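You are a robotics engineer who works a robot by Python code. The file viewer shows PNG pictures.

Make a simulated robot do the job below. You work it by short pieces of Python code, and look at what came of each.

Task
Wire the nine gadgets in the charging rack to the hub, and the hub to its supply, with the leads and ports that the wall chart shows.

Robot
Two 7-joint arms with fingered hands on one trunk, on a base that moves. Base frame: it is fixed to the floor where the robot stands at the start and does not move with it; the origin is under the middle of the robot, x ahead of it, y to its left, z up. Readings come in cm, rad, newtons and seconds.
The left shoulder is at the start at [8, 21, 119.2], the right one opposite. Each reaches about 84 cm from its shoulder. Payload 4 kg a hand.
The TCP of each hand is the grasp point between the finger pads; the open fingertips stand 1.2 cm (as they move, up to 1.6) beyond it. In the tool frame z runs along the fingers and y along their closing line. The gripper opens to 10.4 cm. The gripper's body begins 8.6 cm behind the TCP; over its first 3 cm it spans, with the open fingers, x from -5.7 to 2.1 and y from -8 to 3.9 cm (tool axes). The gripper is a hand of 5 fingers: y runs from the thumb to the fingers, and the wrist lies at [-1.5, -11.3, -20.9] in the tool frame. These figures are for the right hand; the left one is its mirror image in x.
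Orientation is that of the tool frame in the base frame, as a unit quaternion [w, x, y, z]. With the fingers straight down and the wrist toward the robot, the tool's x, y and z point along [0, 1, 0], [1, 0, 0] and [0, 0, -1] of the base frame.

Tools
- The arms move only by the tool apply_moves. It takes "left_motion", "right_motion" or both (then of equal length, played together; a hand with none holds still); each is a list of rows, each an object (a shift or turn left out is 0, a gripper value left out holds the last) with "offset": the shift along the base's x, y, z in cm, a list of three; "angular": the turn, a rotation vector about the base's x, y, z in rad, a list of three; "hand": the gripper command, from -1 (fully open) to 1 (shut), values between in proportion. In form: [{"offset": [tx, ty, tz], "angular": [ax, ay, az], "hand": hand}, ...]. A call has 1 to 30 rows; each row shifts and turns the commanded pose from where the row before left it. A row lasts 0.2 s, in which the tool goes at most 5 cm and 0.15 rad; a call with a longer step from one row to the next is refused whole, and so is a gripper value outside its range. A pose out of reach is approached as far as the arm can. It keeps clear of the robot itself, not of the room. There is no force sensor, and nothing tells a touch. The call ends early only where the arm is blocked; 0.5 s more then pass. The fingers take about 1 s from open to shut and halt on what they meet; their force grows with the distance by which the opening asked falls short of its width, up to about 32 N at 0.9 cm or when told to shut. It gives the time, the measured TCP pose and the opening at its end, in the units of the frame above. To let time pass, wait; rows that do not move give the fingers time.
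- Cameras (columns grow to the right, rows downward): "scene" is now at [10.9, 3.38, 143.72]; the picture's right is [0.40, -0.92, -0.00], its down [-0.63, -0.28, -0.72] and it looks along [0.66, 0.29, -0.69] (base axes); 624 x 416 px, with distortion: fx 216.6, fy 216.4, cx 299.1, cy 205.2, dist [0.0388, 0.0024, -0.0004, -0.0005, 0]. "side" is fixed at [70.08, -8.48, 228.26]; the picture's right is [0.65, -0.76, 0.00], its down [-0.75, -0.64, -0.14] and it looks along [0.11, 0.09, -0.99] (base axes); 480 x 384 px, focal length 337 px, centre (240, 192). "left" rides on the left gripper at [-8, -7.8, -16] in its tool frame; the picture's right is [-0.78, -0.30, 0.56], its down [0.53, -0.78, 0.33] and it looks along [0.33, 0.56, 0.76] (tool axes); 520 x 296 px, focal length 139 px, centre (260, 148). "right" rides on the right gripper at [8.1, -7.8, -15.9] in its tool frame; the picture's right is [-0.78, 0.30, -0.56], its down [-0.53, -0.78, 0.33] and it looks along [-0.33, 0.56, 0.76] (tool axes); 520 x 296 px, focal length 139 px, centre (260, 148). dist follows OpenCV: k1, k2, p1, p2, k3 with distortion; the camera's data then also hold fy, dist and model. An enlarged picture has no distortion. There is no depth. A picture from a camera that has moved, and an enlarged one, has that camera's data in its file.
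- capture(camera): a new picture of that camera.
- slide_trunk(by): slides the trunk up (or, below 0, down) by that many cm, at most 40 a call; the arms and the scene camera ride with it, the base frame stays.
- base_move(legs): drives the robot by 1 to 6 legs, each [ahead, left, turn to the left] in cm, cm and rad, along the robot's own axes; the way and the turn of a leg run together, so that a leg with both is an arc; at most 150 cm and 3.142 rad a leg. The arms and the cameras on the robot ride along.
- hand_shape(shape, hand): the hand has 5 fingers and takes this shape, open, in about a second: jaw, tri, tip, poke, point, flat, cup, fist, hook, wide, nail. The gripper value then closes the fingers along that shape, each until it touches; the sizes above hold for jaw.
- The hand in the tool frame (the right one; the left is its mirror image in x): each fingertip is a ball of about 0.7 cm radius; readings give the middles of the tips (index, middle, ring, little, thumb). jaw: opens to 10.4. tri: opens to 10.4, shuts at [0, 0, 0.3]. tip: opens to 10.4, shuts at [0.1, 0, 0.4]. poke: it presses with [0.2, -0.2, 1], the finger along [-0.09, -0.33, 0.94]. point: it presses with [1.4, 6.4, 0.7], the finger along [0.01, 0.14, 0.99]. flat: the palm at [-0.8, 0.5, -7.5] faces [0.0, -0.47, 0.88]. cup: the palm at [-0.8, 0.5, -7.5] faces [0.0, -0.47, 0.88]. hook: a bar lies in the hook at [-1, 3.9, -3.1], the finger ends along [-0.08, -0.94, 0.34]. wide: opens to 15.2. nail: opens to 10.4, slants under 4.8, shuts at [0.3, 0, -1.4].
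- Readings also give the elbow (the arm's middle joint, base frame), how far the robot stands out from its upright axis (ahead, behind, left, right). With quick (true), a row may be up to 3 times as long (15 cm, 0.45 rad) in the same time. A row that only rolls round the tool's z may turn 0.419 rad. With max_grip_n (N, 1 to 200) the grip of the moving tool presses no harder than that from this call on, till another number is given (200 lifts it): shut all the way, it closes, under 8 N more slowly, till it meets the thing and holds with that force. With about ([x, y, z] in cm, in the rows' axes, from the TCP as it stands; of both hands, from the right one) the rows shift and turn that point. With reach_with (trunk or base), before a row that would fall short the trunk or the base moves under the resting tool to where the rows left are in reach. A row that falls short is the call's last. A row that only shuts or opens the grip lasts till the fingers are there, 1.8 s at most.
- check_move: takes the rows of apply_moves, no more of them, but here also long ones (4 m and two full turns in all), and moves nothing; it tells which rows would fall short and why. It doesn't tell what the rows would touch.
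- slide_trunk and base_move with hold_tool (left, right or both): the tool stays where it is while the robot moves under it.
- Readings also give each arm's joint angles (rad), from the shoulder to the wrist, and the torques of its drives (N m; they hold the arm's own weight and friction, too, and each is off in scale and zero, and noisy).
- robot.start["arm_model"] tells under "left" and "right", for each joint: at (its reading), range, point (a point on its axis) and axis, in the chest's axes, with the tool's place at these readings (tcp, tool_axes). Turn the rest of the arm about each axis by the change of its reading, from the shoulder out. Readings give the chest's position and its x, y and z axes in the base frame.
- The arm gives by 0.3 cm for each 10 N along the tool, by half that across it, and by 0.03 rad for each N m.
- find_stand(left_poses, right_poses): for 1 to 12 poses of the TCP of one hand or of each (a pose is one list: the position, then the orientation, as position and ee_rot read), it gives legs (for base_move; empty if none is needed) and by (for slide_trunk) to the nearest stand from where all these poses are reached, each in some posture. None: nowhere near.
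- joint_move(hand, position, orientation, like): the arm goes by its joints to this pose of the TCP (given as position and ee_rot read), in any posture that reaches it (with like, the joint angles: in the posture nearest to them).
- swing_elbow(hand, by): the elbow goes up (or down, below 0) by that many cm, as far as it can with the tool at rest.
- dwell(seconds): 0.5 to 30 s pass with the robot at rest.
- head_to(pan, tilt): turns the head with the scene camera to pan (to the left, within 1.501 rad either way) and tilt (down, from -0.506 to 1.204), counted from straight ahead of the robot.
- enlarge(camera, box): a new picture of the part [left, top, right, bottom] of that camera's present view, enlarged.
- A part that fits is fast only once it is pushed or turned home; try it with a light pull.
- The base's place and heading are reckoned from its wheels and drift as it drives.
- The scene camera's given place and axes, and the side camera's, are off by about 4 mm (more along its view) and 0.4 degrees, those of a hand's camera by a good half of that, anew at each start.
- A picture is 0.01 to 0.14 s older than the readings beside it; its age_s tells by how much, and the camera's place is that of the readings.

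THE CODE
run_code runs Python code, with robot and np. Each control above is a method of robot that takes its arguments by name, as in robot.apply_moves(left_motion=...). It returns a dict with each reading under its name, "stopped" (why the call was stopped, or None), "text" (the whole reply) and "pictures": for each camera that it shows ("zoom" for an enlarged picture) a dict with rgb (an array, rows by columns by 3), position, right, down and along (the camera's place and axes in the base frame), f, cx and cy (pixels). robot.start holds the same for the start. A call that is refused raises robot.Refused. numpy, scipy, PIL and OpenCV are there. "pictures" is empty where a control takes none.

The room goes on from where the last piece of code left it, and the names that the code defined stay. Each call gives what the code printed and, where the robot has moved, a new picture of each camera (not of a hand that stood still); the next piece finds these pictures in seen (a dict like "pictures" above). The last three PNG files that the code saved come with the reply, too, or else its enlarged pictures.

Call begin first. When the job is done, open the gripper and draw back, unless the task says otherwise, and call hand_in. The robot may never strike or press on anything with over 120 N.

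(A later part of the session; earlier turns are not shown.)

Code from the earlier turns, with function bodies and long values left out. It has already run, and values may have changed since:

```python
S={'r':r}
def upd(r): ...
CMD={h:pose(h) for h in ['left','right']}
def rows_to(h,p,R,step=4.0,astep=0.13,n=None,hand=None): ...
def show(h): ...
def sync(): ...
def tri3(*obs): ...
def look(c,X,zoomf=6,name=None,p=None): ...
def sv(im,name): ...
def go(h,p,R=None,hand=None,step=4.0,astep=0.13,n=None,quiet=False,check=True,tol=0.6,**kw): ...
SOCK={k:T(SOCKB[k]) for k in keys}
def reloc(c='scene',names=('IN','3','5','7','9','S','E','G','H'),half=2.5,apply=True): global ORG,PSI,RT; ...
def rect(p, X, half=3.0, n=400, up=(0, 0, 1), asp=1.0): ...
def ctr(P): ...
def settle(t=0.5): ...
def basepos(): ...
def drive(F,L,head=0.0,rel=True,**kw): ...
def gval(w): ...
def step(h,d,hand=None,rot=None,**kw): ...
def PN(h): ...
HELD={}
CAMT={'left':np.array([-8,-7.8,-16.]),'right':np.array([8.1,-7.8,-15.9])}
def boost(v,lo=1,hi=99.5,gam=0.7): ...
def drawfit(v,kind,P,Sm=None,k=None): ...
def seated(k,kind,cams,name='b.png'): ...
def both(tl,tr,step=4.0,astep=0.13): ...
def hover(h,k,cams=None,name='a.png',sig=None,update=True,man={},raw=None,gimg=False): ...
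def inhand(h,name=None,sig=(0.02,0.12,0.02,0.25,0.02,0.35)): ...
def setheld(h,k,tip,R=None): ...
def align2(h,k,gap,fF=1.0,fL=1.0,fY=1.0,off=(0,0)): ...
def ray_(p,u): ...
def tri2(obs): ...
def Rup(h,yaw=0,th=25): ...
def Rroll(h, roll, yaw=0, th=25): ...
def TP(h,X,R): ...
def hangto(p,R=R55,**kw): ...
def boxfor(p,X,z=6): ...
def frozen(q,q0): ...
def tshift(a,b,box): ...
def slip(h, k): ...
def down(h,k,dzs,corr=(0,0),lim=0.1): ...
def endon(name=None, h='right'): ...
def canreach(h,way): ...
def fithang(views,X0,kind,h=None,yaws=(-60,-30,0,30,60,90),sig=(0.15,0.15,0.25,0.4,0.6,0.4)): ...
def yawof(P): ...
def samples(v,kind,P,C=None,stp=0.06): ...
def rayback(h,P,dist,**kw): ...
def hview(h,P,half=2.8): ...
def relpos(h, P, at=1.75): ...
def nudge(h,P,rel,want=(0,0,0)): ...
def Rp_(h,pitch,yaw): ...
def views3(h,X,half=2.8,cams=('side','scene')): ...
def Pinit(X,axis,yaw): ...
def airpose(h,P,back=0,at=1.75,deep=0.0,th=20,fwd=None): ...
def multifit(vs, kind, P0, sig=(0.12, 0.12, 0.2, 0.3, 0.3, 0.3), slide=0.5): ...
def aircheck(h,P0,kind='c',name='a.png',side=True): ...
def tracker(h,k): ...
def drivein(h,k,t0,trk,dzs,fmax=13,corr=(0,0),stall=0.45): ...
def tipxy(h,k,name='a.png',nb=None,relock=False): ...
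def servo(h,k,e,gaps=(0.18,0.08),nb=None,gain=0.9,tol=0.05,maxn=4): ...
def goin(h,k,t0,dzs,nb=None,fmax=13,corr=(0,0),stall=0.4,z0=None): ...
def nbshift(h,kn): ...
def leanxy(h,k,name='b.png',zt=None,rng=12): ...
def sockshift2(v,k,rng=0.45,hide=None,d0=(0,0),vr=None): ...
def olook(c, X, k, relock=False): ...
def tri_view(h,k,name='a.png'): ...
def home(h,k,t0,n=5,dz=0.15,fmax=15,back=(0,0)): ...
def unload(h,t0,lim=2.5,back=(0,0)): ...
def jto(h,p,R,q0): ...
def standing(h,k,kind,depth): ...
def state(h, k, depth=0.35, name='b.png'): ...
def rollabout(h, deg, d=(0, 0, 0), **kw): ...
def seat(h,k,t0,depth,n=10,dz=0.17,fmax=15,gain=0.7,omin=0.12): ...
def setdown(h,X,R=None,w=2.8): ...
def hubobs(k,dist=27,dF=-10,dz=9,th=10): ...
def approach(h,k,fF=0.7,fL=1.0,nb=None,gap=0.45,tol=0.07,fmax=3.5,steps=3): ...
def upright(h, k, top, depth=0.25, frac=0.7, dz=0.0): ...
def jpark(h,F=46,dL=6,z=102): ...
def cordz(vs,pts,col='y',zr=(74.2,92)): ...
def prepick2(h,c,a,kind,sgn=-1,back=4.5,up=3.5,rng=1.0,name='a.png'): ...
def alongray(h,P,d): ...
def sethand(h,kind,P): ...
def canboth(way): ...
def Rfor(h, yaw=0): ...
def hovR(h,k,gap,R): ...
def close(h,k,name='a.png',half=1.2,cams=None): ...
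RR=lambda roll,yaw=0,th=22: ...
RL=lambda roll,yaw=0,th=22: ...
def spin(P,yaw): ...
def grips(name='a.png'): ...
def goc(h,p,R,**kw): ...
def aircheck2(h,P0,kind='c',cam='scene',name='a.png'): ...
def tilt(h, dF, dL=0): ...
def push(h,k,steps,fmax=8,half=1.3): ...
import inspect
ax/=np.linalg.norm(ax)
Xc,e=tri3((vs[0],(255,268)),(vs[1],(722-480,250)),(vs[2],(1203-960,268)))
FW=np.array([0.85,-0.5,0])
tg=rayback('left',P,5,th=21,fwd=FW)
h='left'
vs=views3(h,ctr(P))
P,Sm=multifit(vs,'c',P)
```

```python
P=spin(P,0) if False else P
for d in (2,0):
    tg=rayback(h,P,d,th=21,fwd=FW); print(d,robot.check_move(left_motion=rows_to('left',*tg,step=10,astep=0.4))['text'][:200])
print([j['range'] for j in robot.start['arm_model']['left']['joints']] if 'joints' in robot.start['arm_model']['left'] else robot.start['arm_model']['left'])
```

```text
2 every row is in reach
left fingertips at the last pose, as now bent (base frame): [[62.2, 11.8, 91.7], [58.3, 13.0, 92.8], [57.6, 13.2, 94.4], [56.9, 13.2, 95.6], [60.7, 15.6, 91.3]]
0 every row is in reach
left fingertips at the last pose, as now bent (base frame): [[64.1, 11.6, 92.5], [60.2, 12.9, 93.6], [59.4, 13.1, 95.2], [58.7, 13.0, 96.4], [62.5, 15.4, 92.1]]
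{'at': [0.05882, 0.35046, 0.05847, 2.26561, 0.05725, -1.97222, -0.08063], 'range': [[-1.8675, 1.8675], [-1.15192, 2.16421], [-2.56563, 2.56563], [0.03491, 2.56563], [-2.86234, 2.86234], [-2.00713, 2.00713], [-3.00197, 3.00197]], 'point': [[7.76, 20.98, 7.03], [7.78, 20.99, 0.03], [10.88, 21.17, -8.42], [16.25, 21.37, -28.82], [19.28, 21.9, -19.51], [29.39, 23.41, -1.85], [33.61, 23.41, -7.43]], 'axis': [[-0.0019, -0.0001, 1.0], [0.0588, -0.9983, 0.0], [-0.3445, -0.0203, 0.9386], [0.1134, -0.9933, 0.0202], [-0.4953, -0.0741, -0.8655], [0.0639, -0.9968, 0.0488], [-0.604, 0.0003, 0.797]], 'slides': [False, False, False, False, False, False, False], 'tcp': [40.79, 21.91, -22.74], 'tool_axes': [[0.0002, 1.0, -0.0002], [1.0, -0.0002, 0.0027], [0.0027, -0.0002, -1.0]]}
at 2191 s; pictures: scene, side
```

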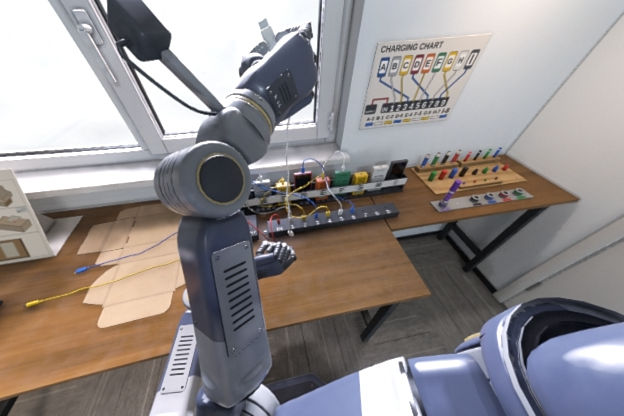

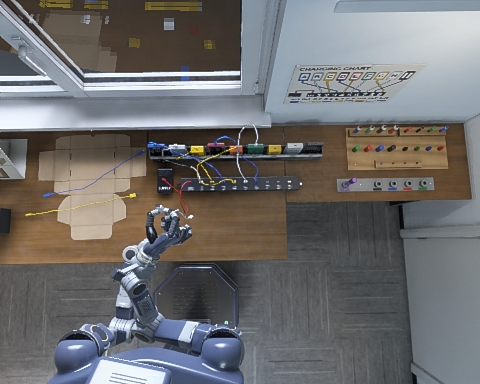

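```python
upd(robot.swing_elbow(hand='left',by=4)); settle(); print(np.round(S['r']['left_joint angles'],2)); show('left')
go(h,*rayback(h,P,2.5,th=21,fwd=FW),step=1.5,quiet=True); settle(); upd(robot.dwell(seconds=1.5))
vs=views3(h,ctr(P)); P,Sm=multifit(vs,'c',P)
sv(np.hstack([drawfit(v,'c',P,s) for v,s in zip(vs,Sm)]),'b.png')
goc(h,*airpose(h,P,th=21,fwd=FW),step=1.0); settle()
P2,rel=aircheck2(h,P,'c',cam='side')
```

```text
[ 0.83 -0.04 -0.97  1.63  1.51 -0.99 -3.  ]
left p [ 55.124 -29.231  90.25 ] err [ 0.164  0.051 -0.129] rot err deg [-0.233  0.142 -0.136] open 2.62 q [ 0.827 -0.044 -0.969  1.627  1.506 -0.99  -3.004]
at [ 56.88 -32.64  90.4 ] axis [ 0.25 -0.21 -0.95] yaw -25.0 [(157, 1.0), (98, 0.68), (98, 0.6)]
left p [ 57.614 -33.201  92.27 ] err [ 0.073 -0.06  -0.085] rot err deg [0.17  0.25  0.021] open 2.62 q [ 0.721  0.155 -1.164  1.599  1.606 -0.634 -2.902]
own fit [(175, 0.99)] rel [-0.08 -0.3   0.35]
at 2197 s; pictures: scene, left, side, b.png, a.png
```

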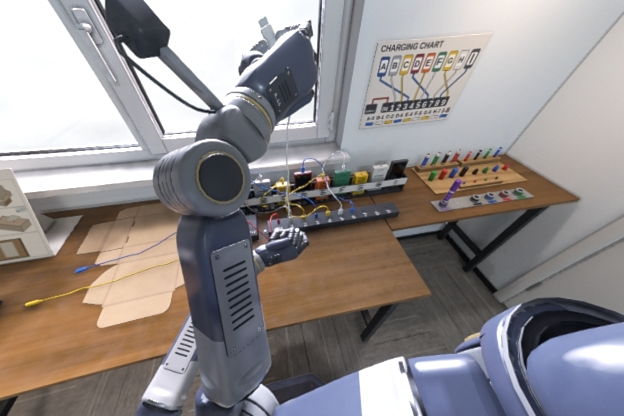

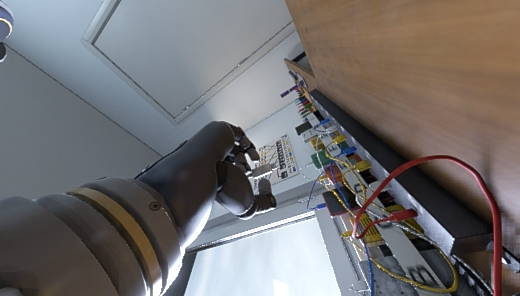

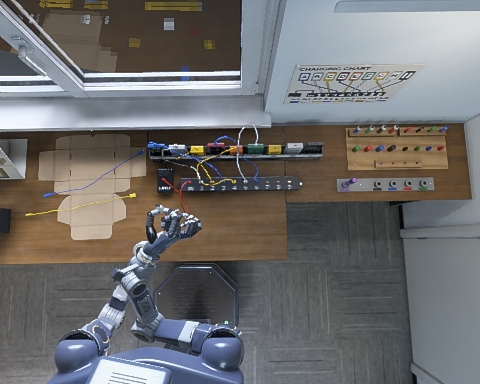

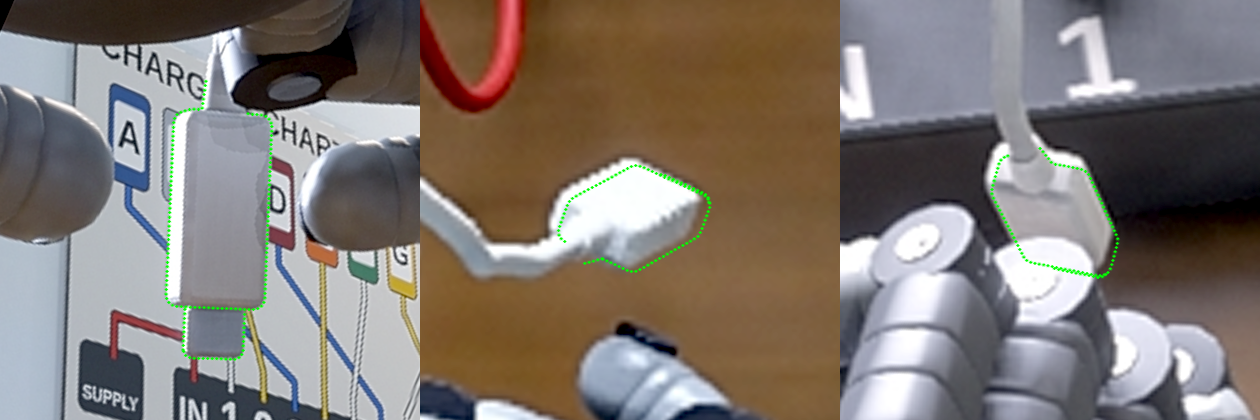

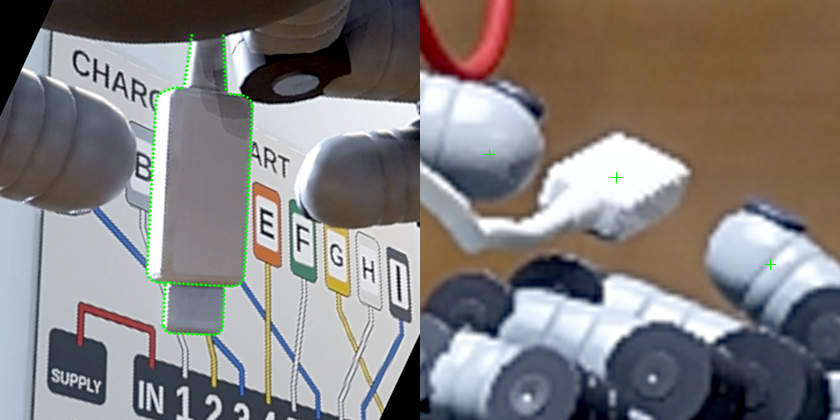

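```python
nudge(h,P2,rel,want=(0,0,0.27))
P2,rel=aircheck2(h,P2,'c',cam='side',name='b.png')
if abs(rel[1])<0.2:
    step(h,[0,0,0],hand=1.0,max_grip_n=3); settle(); print(S['r']['left_opening'])
    step(h,[0,0,0],hand=1.0,max_grip_n=9); settle(); print(S['r']['left_opening'])
    sethand(h,'c',P2); grips('a.png')
```

```text
own fit [(175, 0.99)] rel [0.19 0.07 0.4 ]
0.73
0.58
inhand [(104, 1.0)] [ 0.222 -0.005  0.054]
left axis [-0.94 -0.06  0.34] rel [0.08 0.08 0.36] open 0.58
inhand [(158, 0.92)] [-0.07  -0.108  0.025]
right axis [ 0.82 -0.03  0.57] rel [0.07 0.19 0.51] open 1.06
at 2201 s; pictures: scene, left, side, b.png, a.png
```

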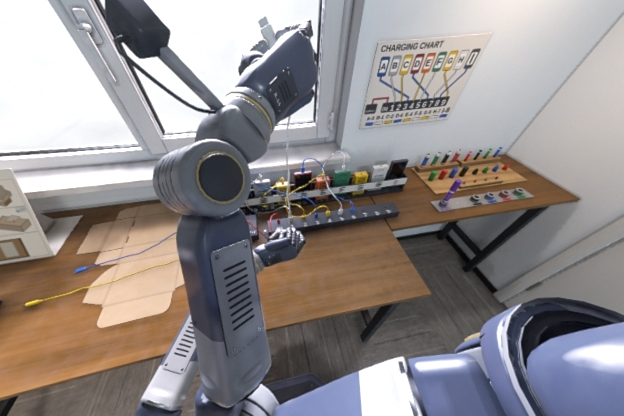

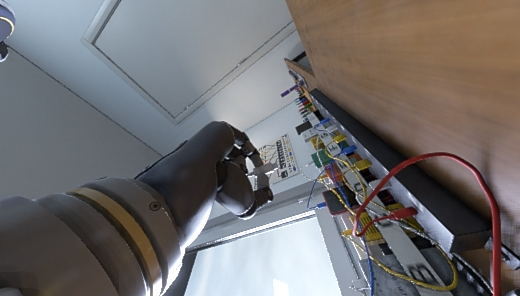

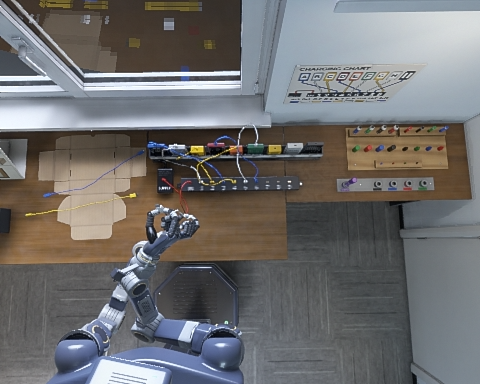

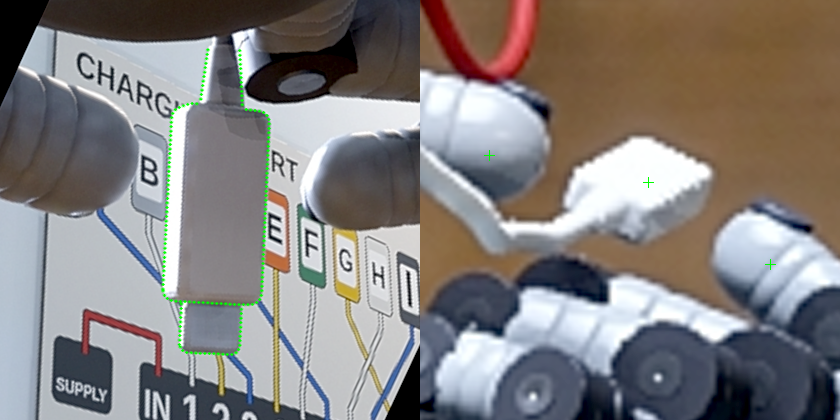

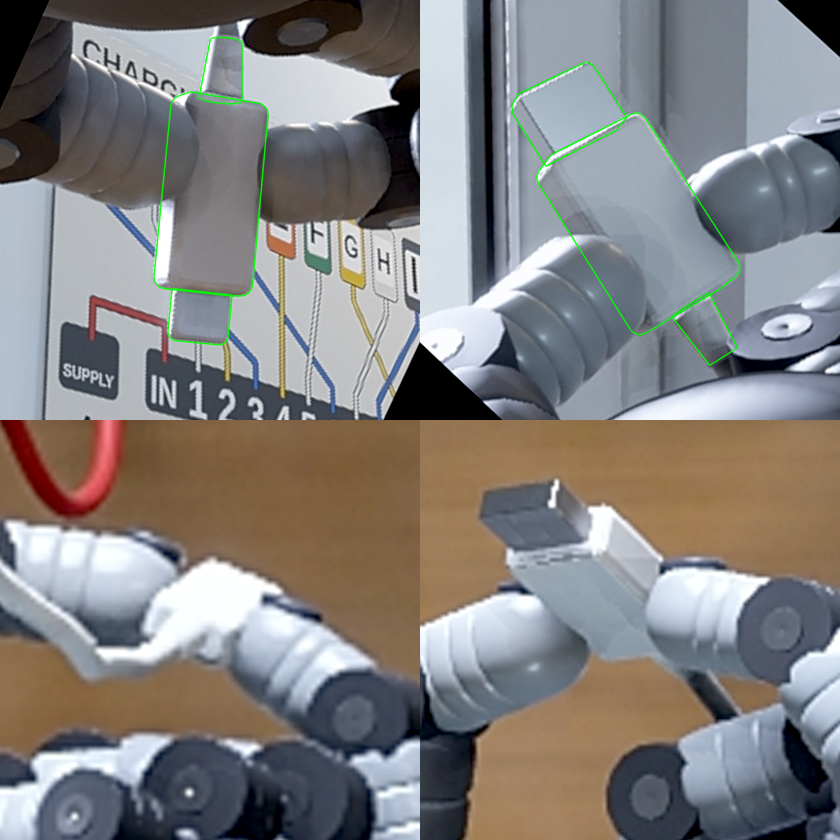

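```python
way=[(([59,-27,97],RL(0,-22,15)),([55,-31,134],RR(158,0,6))),
     (([61,-16,98],RL(0,-8)),([54,-33,128],RR(150,0,10))),
     (([61,-14,99],RL(0,-5)),([54,-36,122],RR(88,0,15))),
     (([61,-13,100],RL(0,-5)),([54,-38,117],RR(25,0,19))),
     (([55,-12,100],RL(0,-10)),([55,-43,100],RR(0,5)))]
for i in range(1,6): print(canboth(way[:i]))
```

```text
(True, 'every row is in reach\nleft fingertips at the last pose, as now bent (base frame): [[61.9, 18.3, 96.7], [57.8, 17.9, 99.1], [57.5, 17.9, 100.9], [57.3, 17.9, 102.2], [61.0, 20.2, 96.9]]\nright fingertip')
(True, 'every row is in reach\nleft fingertips at the last pose, as now bent (base frame): [[56.0, 27.7, 97.7], [52.3, 26.5, 100.5], [52.2, 26.6, 102.3], [52.1, 26.7, 103.6], [54.6, 29.4, 97.9]]\nright fingerti')
(True, 'every row is in reach\nleft fingertips at the last pose, as now bent (base frame): [[54.7, 29.2, 98.7], [51.0, 27.8, 101.5], [50.9, 27.9, 103.3], [50.8, 27.9, 104.6], [53.2, 30.8, 98.9]]\nright fingerti')
(False, 'right hand would fall short: row 7, 8, 9 (row 7: joint 1 at its end (1 is at the shoulder); short by 0.5 cm and 0.087 rad; another posture of the arm reaches the last pose; with reach_with the robot l')
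(False, 'right hand would fall short: row 7, 8, 9, 10, 11 (row 7: joint 1 at its end (1 is at the shoulder); short by 0.5 cm and 0.087 rad; another posture of the arm reaches the last pose; with reach_with the')
at 2201 s; pictures: scene, side
```

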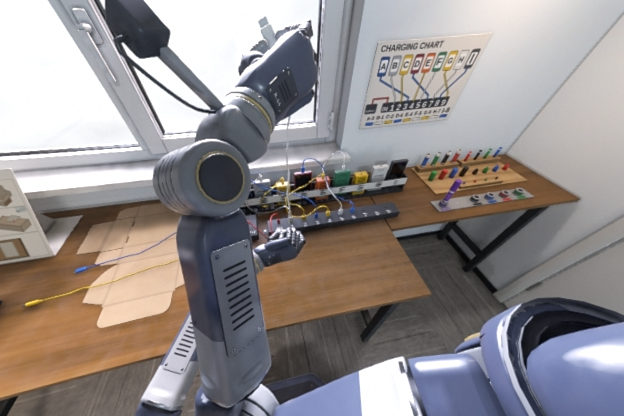

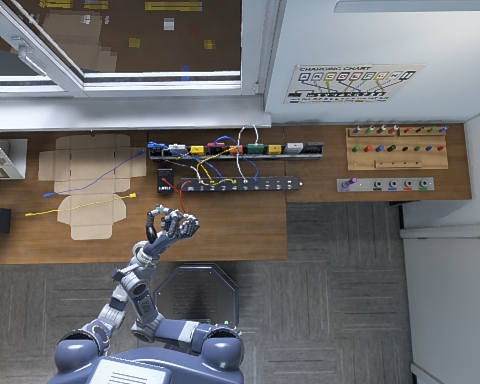

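```python
print(np.round(S['r']['right_joint angles'],2),S['r']['right_elbow'])
res=[]
for (p3,p4,y) in [([54,-36,122],[54,-38,117],10),([56,-38,116],[56,-41,108],0),([56,-38,116],[56,-41,108],10),([58,-38,114],[58,-42,104],5),([54,-40,114],[54,-43,104],0),([58,-36,120],[58,-39,114],5)]:
    w=way[:2]+[(([61,-14,99],RL(0,-5)),(p3,RR(88,y,15))),(([60,-13,100],RL(0,-5)),(p4,RR(25,y,19))),(([55,-12,100],RL(0,-10)),([55,-43,100],RR(0,5)))]
    r=canboth(w); print(p3,p4,y,r[0],r[1][:110]); res.append((r[0],w))
```

```text
[ 1.71 -1.16 -2.47  1.8   1.08  0.79 -1.3 ] [26.14, -4.21, 105.64]
[54, -36, 122] [54, -38, 117] 10 False right hand would fall short: row 7, 8, 9, 10, 11 (row 7: joint 1 at its end (1 is at the shoulder); short by 1
[56, -38, 116] [56, -41, 108] 0 True every row is in reach
left fingertips at the last pose, as now bent (base frame): [[48.9, 26.4, 99.7], [45.1, 
[56, -38, 116] [56, -41, 108] 10 False right hand would fall short: row 7 (row 7: joint 1 at its end (1 is at the shoulder); short by 2.2 cm and 0.27
[58, -38, 114] [58, -42, 104] 5 False right hand would fall short: row 7, 8, 9 (row 7: joint 1 at its end (1 is at the shoulder); short by 1.8 cm an
[54, -40, 114] [54, -43, 104] 0 True every row is in reach
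left fingertips at the last pose, as now bent (base frame): [[48.9, 26.4, 99.7], [45.1, 
[58, -36, 120] [58, -39, 114] 5 False right hand would fall short: row 7, 8, 9, 10, 11 (row 7: joint 1 at its end (1 is at the shoulder); short by 2
at 2201 s; pictures: scene, side
```

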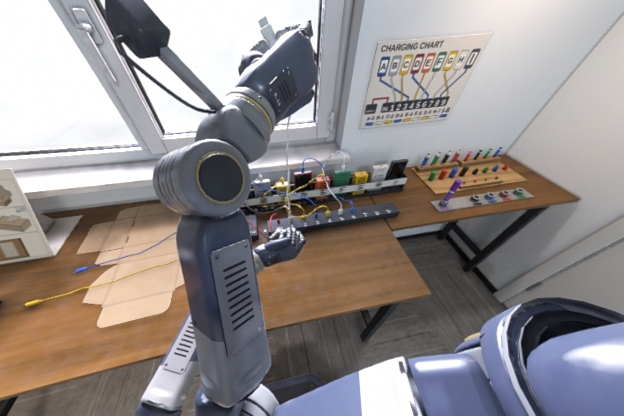

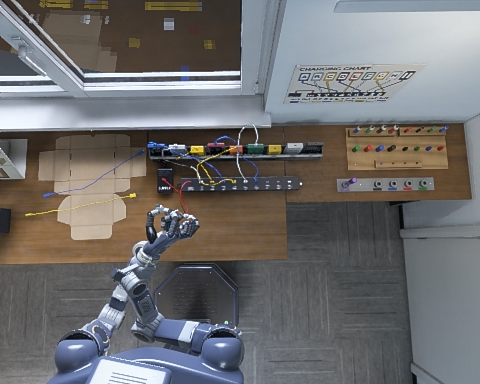

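```python
w=res[1][1]
def runway(w,name='a.png',stp=2.5,astep=0.1):
    for (Xl,Rl),(Xr,R_) in w:
        both(TP('left',Xl,Rl),TP('right',Xr,R_),step=stp,astep=astep)
        ol,orr=S['r']['left_opening'],S['r']['right_opening']
        if ('left' in HELD and ol<0.3) or ('right' in HELD and orr<0.3): print('STOP',ol,orr); break
    settle(); grips(name)
runway(w[:3])
```

```text
left p [ 60.357 -27.488  96.87 ] err [0.006 0.058 0.033] rot err deg [-0.214  0.11   0.322] open 0.58 q [ 0.737  0.408 -1.129  1.773  1.194 -0.77  -2.166]
right p [ 56.591 -31.041 133.89 ] err [ 0.126 -0.016 -0.048] rot err deg [ 0.032  0.209 -0.044] open 1.06 q [ 1.656 -1.07  -2.368  1.852  1.016  0.733 -1.189]
left p [ 62.136 -16.219  97.7  ] err [-0.277 -0.02   0.039] rot err deg [-0.216 -0.158  0.026] open 0.58 q [ 0.941  0.415 -1.061  1.881  1.054 -0.942 -1.923]
right p [ 55.589 -32.848 127.92 ] err [ 0.123  0.134 -0.11 ] rot err deg [-0.108  0.138  0.077] open 1.06 q [ 1.552 -0.792 -2.157  2.007  0.988  0.571 -1.004]
left p [ 62.43  -14.125  98.51 ] err [ 0.009 -0.001 -0.151] rot err deg [0.245 0.113 0.025] open 0.58 q [ 0.967  0.426 -1.035  1.904  1.033 -0.967 -1.885]
right p [ 57.516 -37.815 116.08 ] err [0.059 0.022 0.086] rot err deg [-0.043  0.112  0.322] open 1.06 q [ 1.529  0.293 -1.772  2.091  0.689  0.213 -0.464]
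inhand [(101, 0.99)] [ 0.115 -0.009 -0.087]
left axis [-0.94 -0.08  0.33] rel [-0.01  0.02  0.37] open 0.58
inhand [(160, 0.99)] [ 0.13  -0.066  0.13 ]
right axis [ 0.85 -0.05  0.52] rel [0.16 0.07 0.66] open 1.06
at 2208 s; pictures: scene, right, left, side, a.png
```

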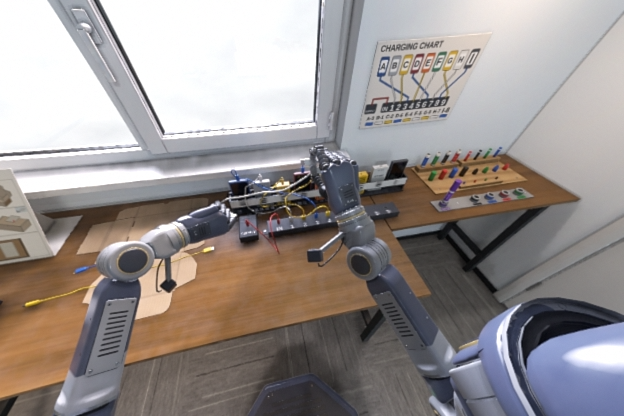

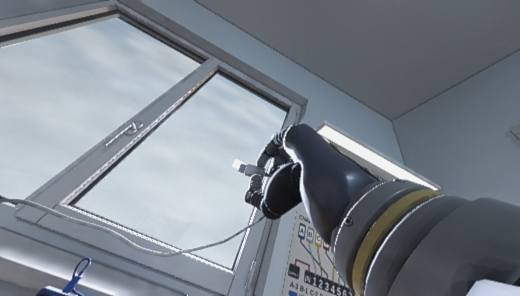

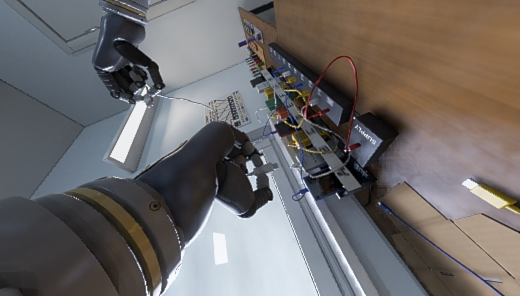

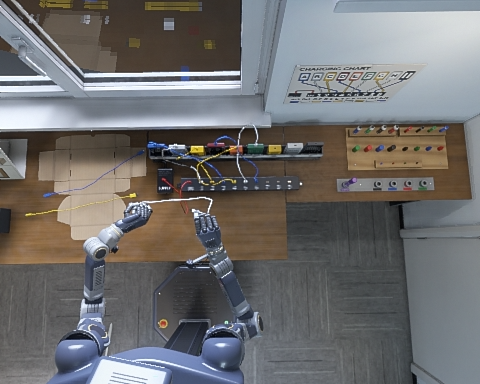

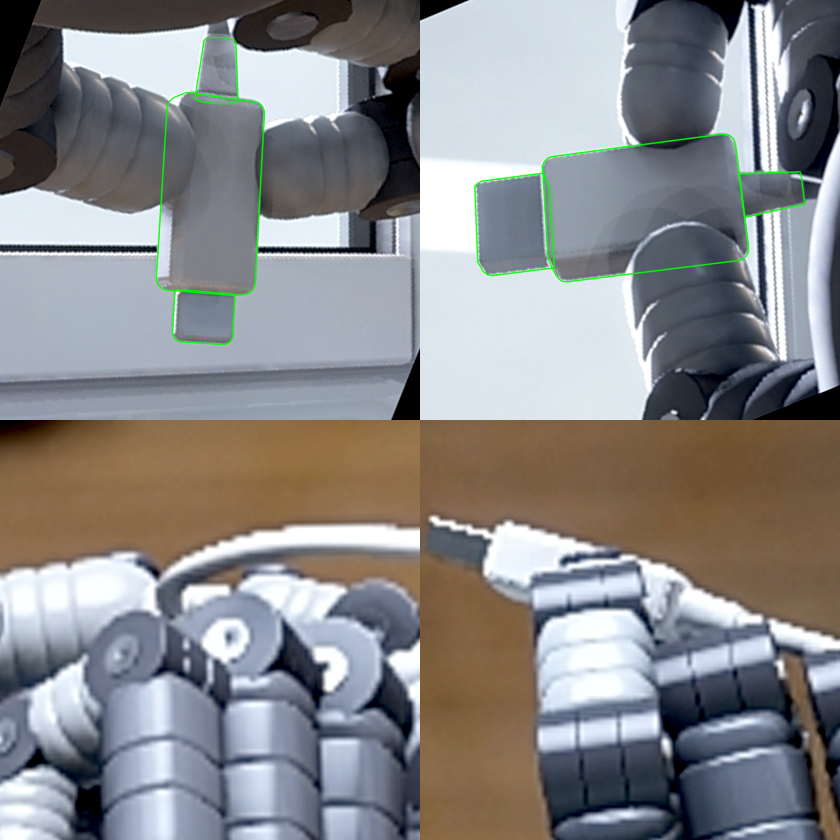

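```python
runway(w[3:])
```

```text
left p [ 61.361 -13.232  99.46 ] err [-0.06  -0.108 -0.201] rot err deg [0.245 0.113 0.025] open 0.59 q [ 1.011  0.414 -1.026  1.953  1.049 -1.019 -1.885]
right p [ 57.488 -40.674 107.8  ] err [0.045 0.215 0.039] rot err deg [-0.192  0.149 -0.347] open 1.06 q [ 1.461  1.241 -1.784  2.129  0.552  0.016 -0.403]
left p [ 56.237 -12.249  99.54 ] err [-0.168 -0.001 -0.121] rot err deg [ 0.047 -0.142  0.148] open 0.62 q [ 1.208  0.26  -1.04   2.068  1.162 -1.232 -2.063]
right p [ 56.591 -42.733  99.61 ] err [ 0.17   0.143 -0.051] rot err deg [-0.348 -0.223 -0.027] open 1.06 q [ 1.382  1.504 -1.981  2.072  0.436  0.028 -0.478]
inhand [(117, 0.94)] [-0.047  0.029  0.006]
left axis [-0.93 -0.04  0.37] rel [-0.01  0.04  0.44] open 0.62
inhand [(159, 0.91)] [-0.104 -0.024 -0.11 ]
right axis [ 0.86 -0.04  0.52] rel [0.05 0.17 0.71] open 1.06
at 2214 s; pictures: scene, right, left, side, a.png
```

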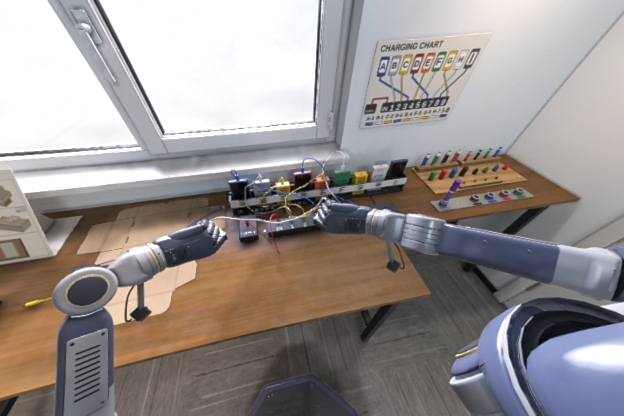

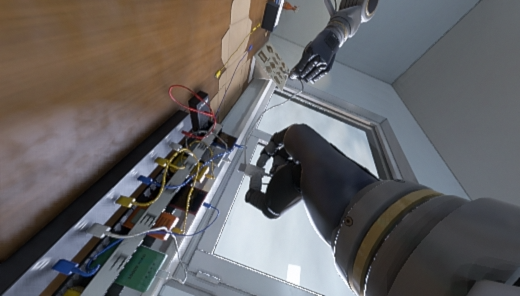

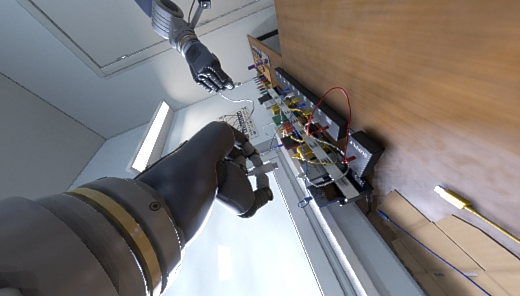

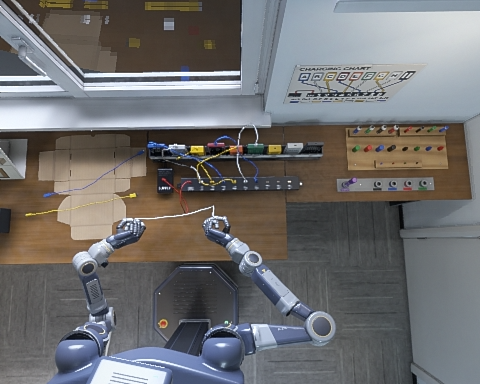

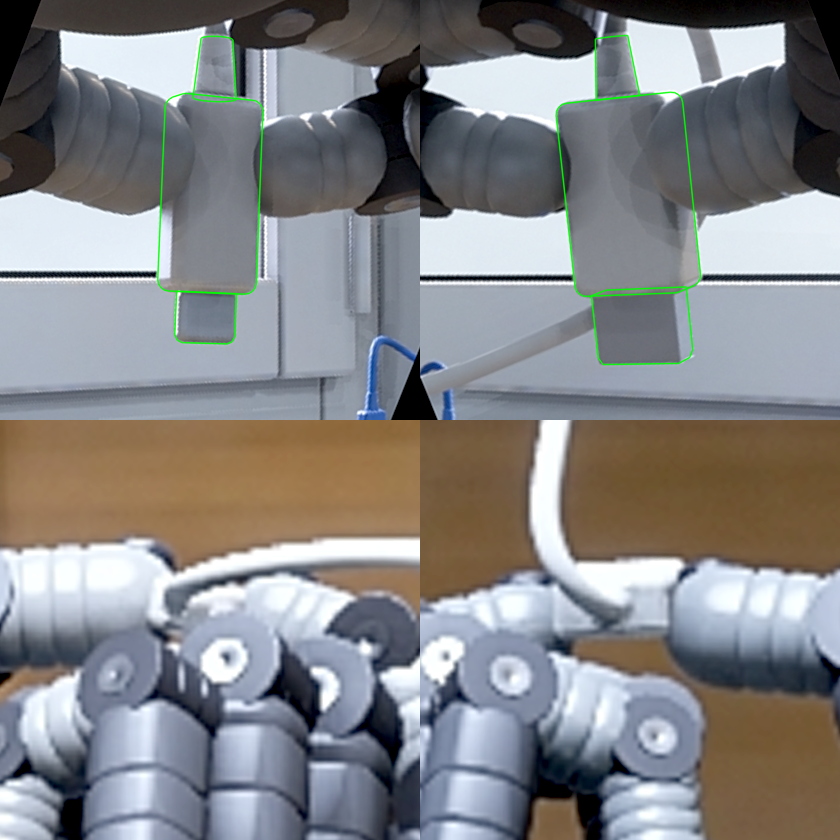

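```python
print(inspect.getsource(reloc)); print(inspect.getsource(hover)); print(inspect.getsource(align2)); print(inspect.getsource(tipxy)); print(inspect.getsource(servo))
drive(10.5,-45,rel=False); print(S['r']['left_opening'],S['r']['right_opening'])
reloc(names=('7','8','9','G','H','I')); print(basepos())
```

```text
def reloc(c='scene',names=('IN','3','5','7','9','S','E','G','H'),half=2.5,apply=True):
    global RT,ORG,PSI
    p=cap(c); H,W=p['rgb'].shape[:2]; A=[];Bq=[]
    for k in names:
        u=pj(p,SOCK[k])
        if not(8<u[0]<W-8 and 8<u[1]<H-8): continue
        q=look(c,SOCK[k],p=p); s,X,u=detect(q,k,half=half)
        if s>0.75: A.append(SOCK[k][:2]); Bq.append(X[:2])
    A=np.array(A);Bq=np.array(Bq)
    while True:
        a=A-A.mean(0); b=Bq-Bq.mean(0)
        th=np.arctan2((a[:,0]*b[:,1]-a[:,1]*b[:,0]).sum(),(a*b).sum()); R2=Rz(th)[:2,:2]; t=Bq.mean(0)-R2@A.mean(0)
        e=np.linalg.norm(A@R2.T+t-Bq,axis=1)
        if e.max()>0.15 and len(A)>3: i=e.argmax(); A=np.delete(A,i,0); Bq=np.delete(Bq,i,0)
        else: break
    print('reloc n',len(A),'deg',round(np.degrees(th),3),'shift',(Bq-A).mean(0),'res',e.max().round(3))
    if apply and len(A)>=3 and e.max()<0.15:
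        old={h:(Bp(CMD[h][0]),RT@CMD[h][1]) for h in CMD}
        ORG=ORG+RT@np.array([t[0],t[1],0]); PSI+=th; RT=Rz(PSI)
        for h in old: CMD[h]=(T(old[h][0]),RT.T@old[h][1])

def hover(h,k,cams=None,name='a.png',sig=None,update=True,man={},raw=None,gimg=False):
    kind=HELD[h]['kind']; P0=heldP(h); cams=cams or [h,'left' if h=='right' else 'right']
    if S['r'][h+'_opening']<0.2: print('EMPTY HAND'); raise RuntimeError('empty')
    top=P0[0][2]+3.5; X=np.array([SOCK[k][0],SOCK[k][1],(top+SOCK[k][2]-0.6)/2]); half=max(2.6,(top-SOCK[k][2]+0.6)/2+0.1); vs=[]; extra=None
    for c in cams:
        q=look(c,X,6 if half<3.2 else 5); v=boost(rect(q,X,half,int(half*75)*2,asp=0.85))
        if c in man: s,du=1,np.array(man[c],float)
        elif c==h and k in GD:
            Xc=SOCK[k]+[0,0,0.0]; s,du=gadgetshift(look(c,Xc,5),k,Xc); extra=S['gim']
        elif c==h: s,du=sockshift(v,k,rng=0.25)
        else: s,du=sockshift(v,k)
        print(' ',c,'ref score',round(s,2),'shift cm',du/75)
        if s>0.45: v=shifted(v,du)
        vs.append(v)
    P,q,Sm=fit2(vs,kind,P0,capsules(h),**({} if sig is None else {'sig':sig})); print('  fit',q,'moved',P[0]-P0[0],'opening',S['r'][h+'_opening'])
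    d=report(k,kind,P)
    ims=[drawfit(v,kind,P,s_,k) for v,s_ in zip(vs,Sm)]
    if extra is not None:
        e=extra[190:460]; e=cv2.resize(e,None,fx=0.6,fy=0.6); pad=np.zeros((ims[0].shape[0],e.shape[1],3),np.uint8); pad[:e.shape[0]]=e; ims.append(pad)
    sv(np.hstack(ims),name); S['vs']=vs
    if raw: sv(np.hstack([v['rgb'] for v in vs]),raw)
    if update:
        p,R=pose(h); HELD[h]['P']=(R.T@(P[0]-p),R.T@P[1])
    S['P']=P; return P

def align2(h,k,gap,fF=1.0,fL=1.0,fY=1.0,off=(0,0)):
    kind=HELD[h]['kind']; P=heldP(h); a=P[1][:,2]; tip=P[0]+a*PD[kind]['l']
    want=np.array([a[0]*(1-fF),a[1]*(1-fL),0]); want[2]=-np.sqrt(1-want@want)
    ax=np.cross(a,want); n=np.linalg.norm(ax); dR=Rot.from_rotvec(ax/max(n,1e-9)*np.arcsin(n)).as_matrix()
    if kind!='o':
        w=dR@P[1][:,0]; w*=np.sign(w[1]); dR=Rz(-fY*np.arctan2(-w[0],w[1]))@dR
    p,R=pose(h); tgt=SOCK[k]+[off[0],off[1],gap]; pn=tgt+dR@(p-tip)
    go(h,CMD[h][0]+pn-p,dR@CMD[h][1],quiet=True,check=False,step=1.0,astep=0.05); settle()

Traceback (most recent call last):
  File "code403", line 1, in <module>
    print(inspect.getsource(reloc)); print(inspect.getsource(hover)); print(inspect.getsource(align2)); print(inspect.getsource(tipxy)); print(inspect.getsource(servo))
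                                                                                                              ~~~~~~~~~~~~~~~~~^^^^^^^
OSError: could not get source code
at 2214 s; pictures: none, as the robot has not moved
```

```python
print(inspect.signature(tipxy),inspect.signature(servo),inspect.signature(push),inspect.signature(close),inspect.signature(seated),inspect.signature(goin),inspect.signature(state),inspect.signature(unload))
drive(10.5,-45,rel=False); print(S['r']['left_opening'],S['r']['right_opening'])
reloc(names=('7','8','9','G','H','I')); print(basepos())
```

```text
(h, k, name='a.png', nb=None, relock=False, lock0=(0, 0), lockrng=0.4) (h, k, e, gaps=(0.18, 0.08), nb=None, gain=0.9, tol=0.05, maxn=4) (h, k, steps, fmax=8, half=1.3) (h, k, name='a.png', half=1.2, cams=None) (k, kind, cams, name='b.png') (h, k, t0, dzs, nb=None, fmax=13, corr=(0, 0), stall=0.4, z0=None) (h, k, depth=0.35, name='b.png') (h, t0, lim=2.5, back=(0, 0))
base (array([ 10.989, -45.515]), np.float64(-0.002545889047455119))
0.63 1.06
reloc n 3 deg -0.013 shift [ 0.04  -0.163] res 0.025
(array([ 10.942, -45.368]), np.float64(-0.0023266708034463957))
at 2216 s; pictures: scene, right, left, side, 5896_zoom.png, 5897_zoom.png, 5898_zoom.png
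```

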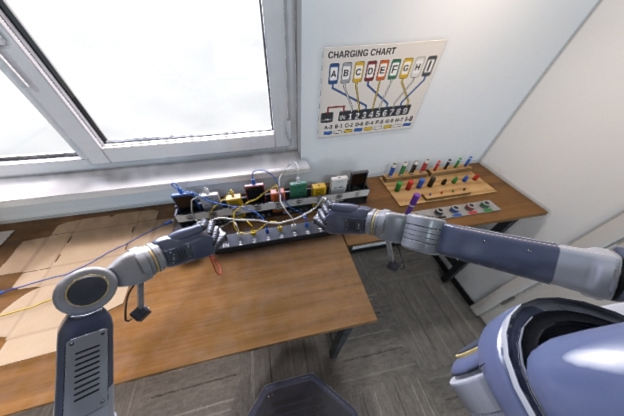

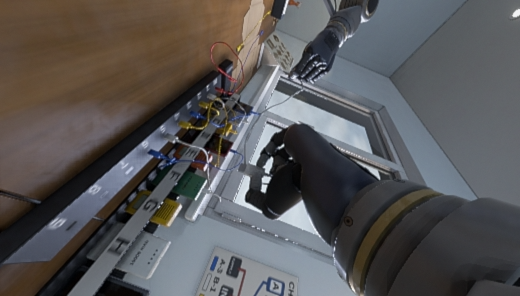

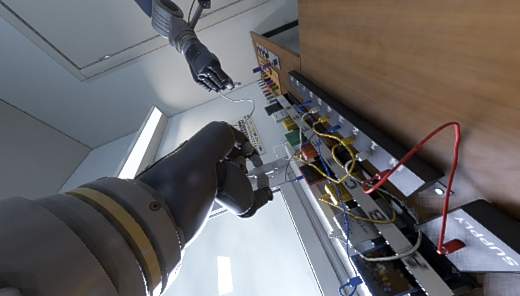

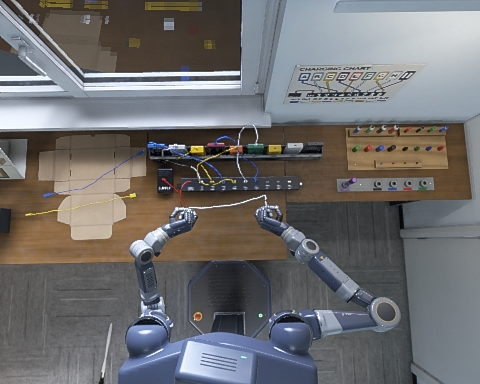

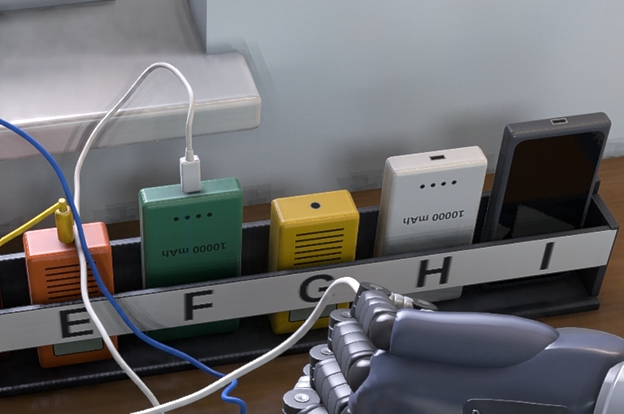

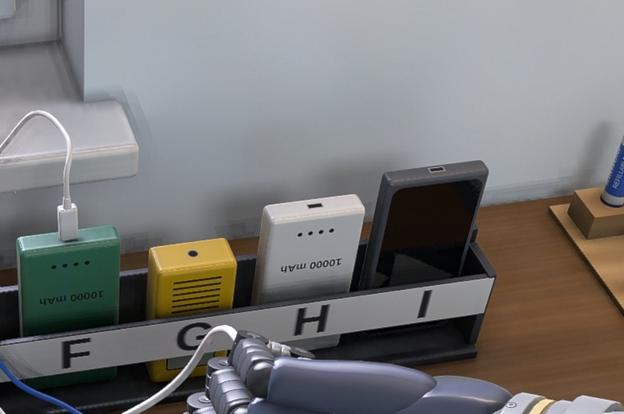

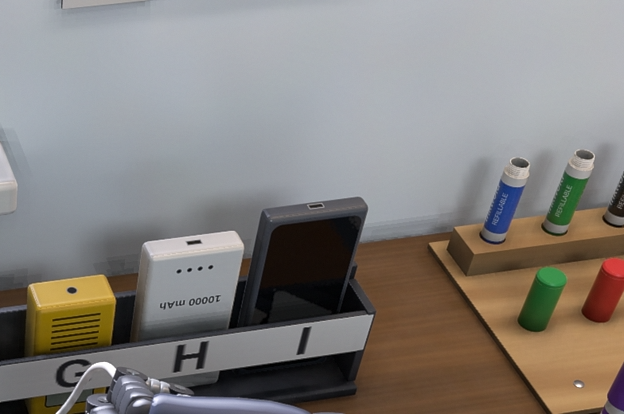

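```python
upd(robot.slide_trunk(by=-8,hold_tool='both')); settle(); sync()
h='right'; k='7'
inhand('right',None,sig=(0.1,0.12,0.1,0.25,0.1,0.35))
R=Rfor('right'); print(R.round(2), np.degrees(np.arcsin(-R[2,2])))
tr_=hovR('right',k,1.2,R); tl=hubobs(k,dist=28,dz=11,dF=-14,th=12)
print(tr_[0],tl[0],tl[0]+tl[1]@PN('left'), 'cam',tr_[0]+R@CAMT['right'])
X=SOCK[k]+[-1,14,8]
sv(np.hstack([boost(rect(look(c,X,3),X,14,600))['rgb'] for c in ('left','right')]),'a.png')
```

```text
inhand [(159, 0.96)] [0.032 0.004 0.009]
[[-0.51 -0.03  0.86]
 [ 0.02  1.    0.05]
 [-0.86  0.04 -0.51]] 30.582303239098117
[ 73.67  -65.042  80.773] [ 71.395 -51.408  92.749] [ 70.068 -50.79   92.835] cam [ 56.106 -73.418  81.556]
at 2219 s; pictures: scene, side, a.png
```

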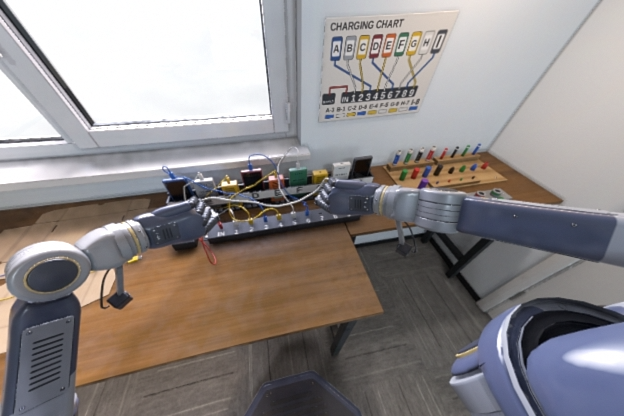

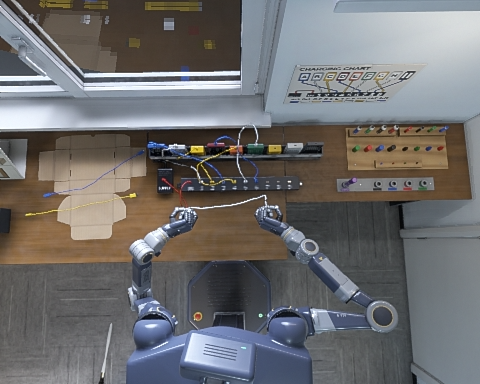

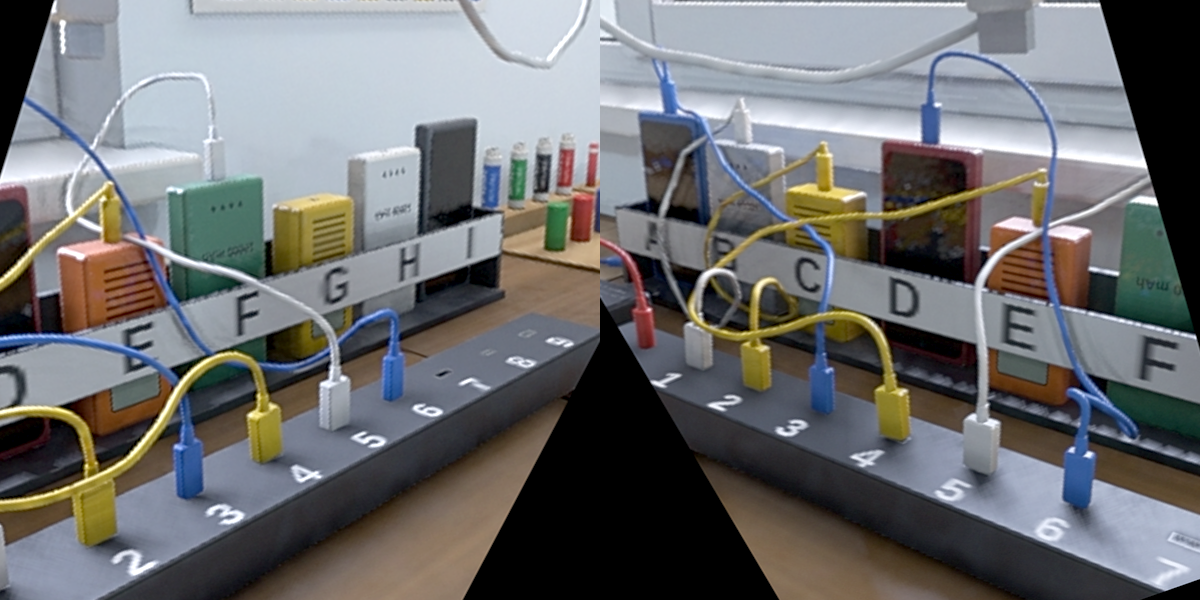

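```python
tl=hubobs(k,dist=31,dz=11,dF=-14,th=12)
t1=hovR('right',k,7,R); t1=(t1[0]+[-3,0,0],t1[1])
both((tl[0]+[-2,3,3],tl[1]),t1,step=3)
both(tl,hovR('right',k,1.6,R),step=2); settle()
P=hover('right',k,sig=(0.08,0.08,0.05,0.3,0.3,0.3))
```

```text
left p [ 69.326 -45.418  95.52 ] err [-0.069 -0.009 -0.229] rot err deg [-0.071  0.059  0.022] open 0.63 q [ 0.599  0.651 -0.932  1.621  1.445 -0.84  -2.248]
right p [ 70.774 -65.109  86.57 ] err [ 0.104 -0.067 -0.003] rot err deg [-0.044 -0.338  0.247] open 1.06 q [ 1.044  1.538 -2.077  1.592  0.504  0.213 -0.269]
left p [ 71.317 -48.402  92.5  ] err [-0.077  0.006 -0.249] rot err deg [-0.071  0.059  0.022] open 0.63 q [ 0.497  0.663 -0.951  1.491  1.482 -0.733 -2.335]
right p [ 73.841 -64.99   81.23 ] err [0.171 0.053 0.057] rot err deg [-0.044 -0.338  0.247] open 1.06 q [ 0.934  1.405 -2.114  1.37   0.517  0.29  -0.339]
  right ref score 0.68 shift cm [-0.002  0.015]
  left ref score 0.94 shift cm [-0.103  0.024]
  fit [(160, 0.94), (97, 0.94)] moved [-0.394 -0.099  0.017] opening 1.06
tip-sock [-0.256 -0.072  1.68 ]  lean of tip F -2.0 L -0.8 yaw -1.9
at 2223 s; pictures: scene, right, left, side, a.png
```

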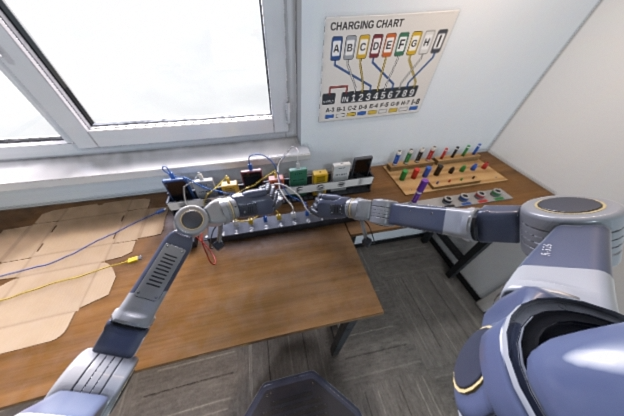

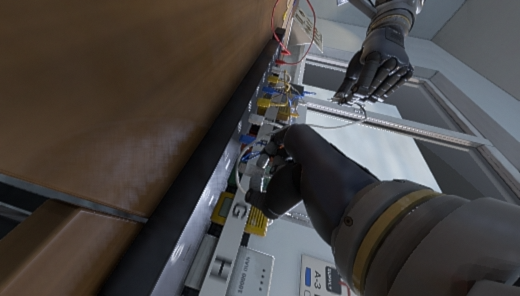

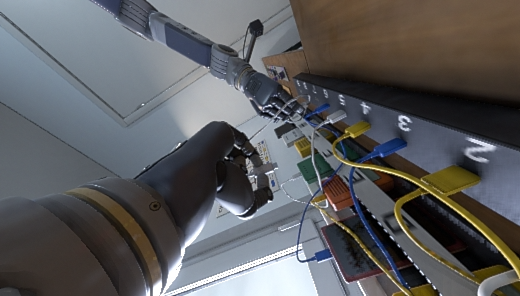

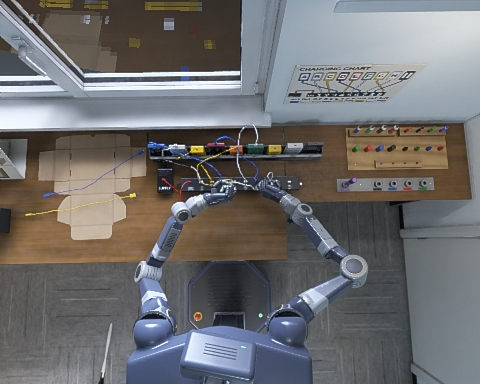

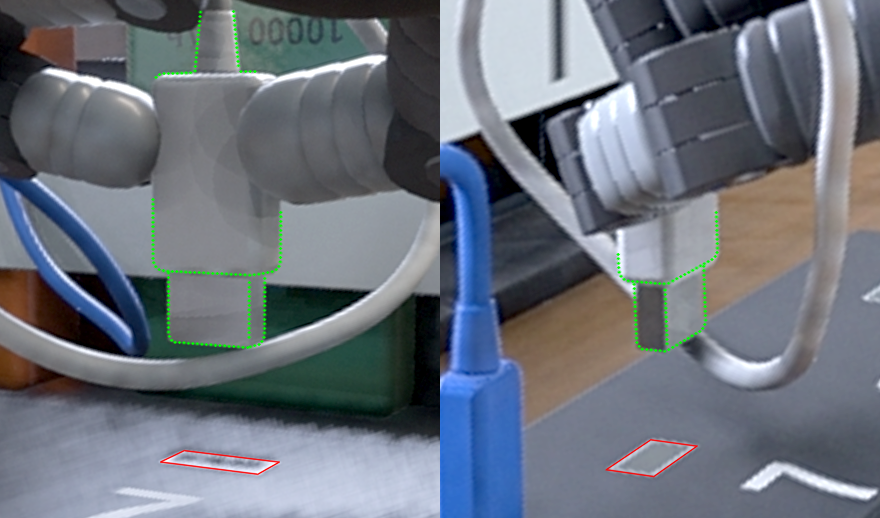

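```python
step('right',[0,0,4],n=3)
tl=hubobs(k,dist=40,dz=13,dF=-15,th=12)
go('left',*tl,step=1.5,quiet=True); settle()
X=SOCK[k]+[0,2,6]
ims=[boost(rect(look(c,X,4),X,9,450))['rgb'] for c in ('left','right','scene')]
sv(np.hstack(ims),'b.png'); print(S['r']['left_opening'],S['r']['right_opening'])
```

```text
0.63 1.06
at 2226 s; pictures: scene, right, left, side, b.png
```

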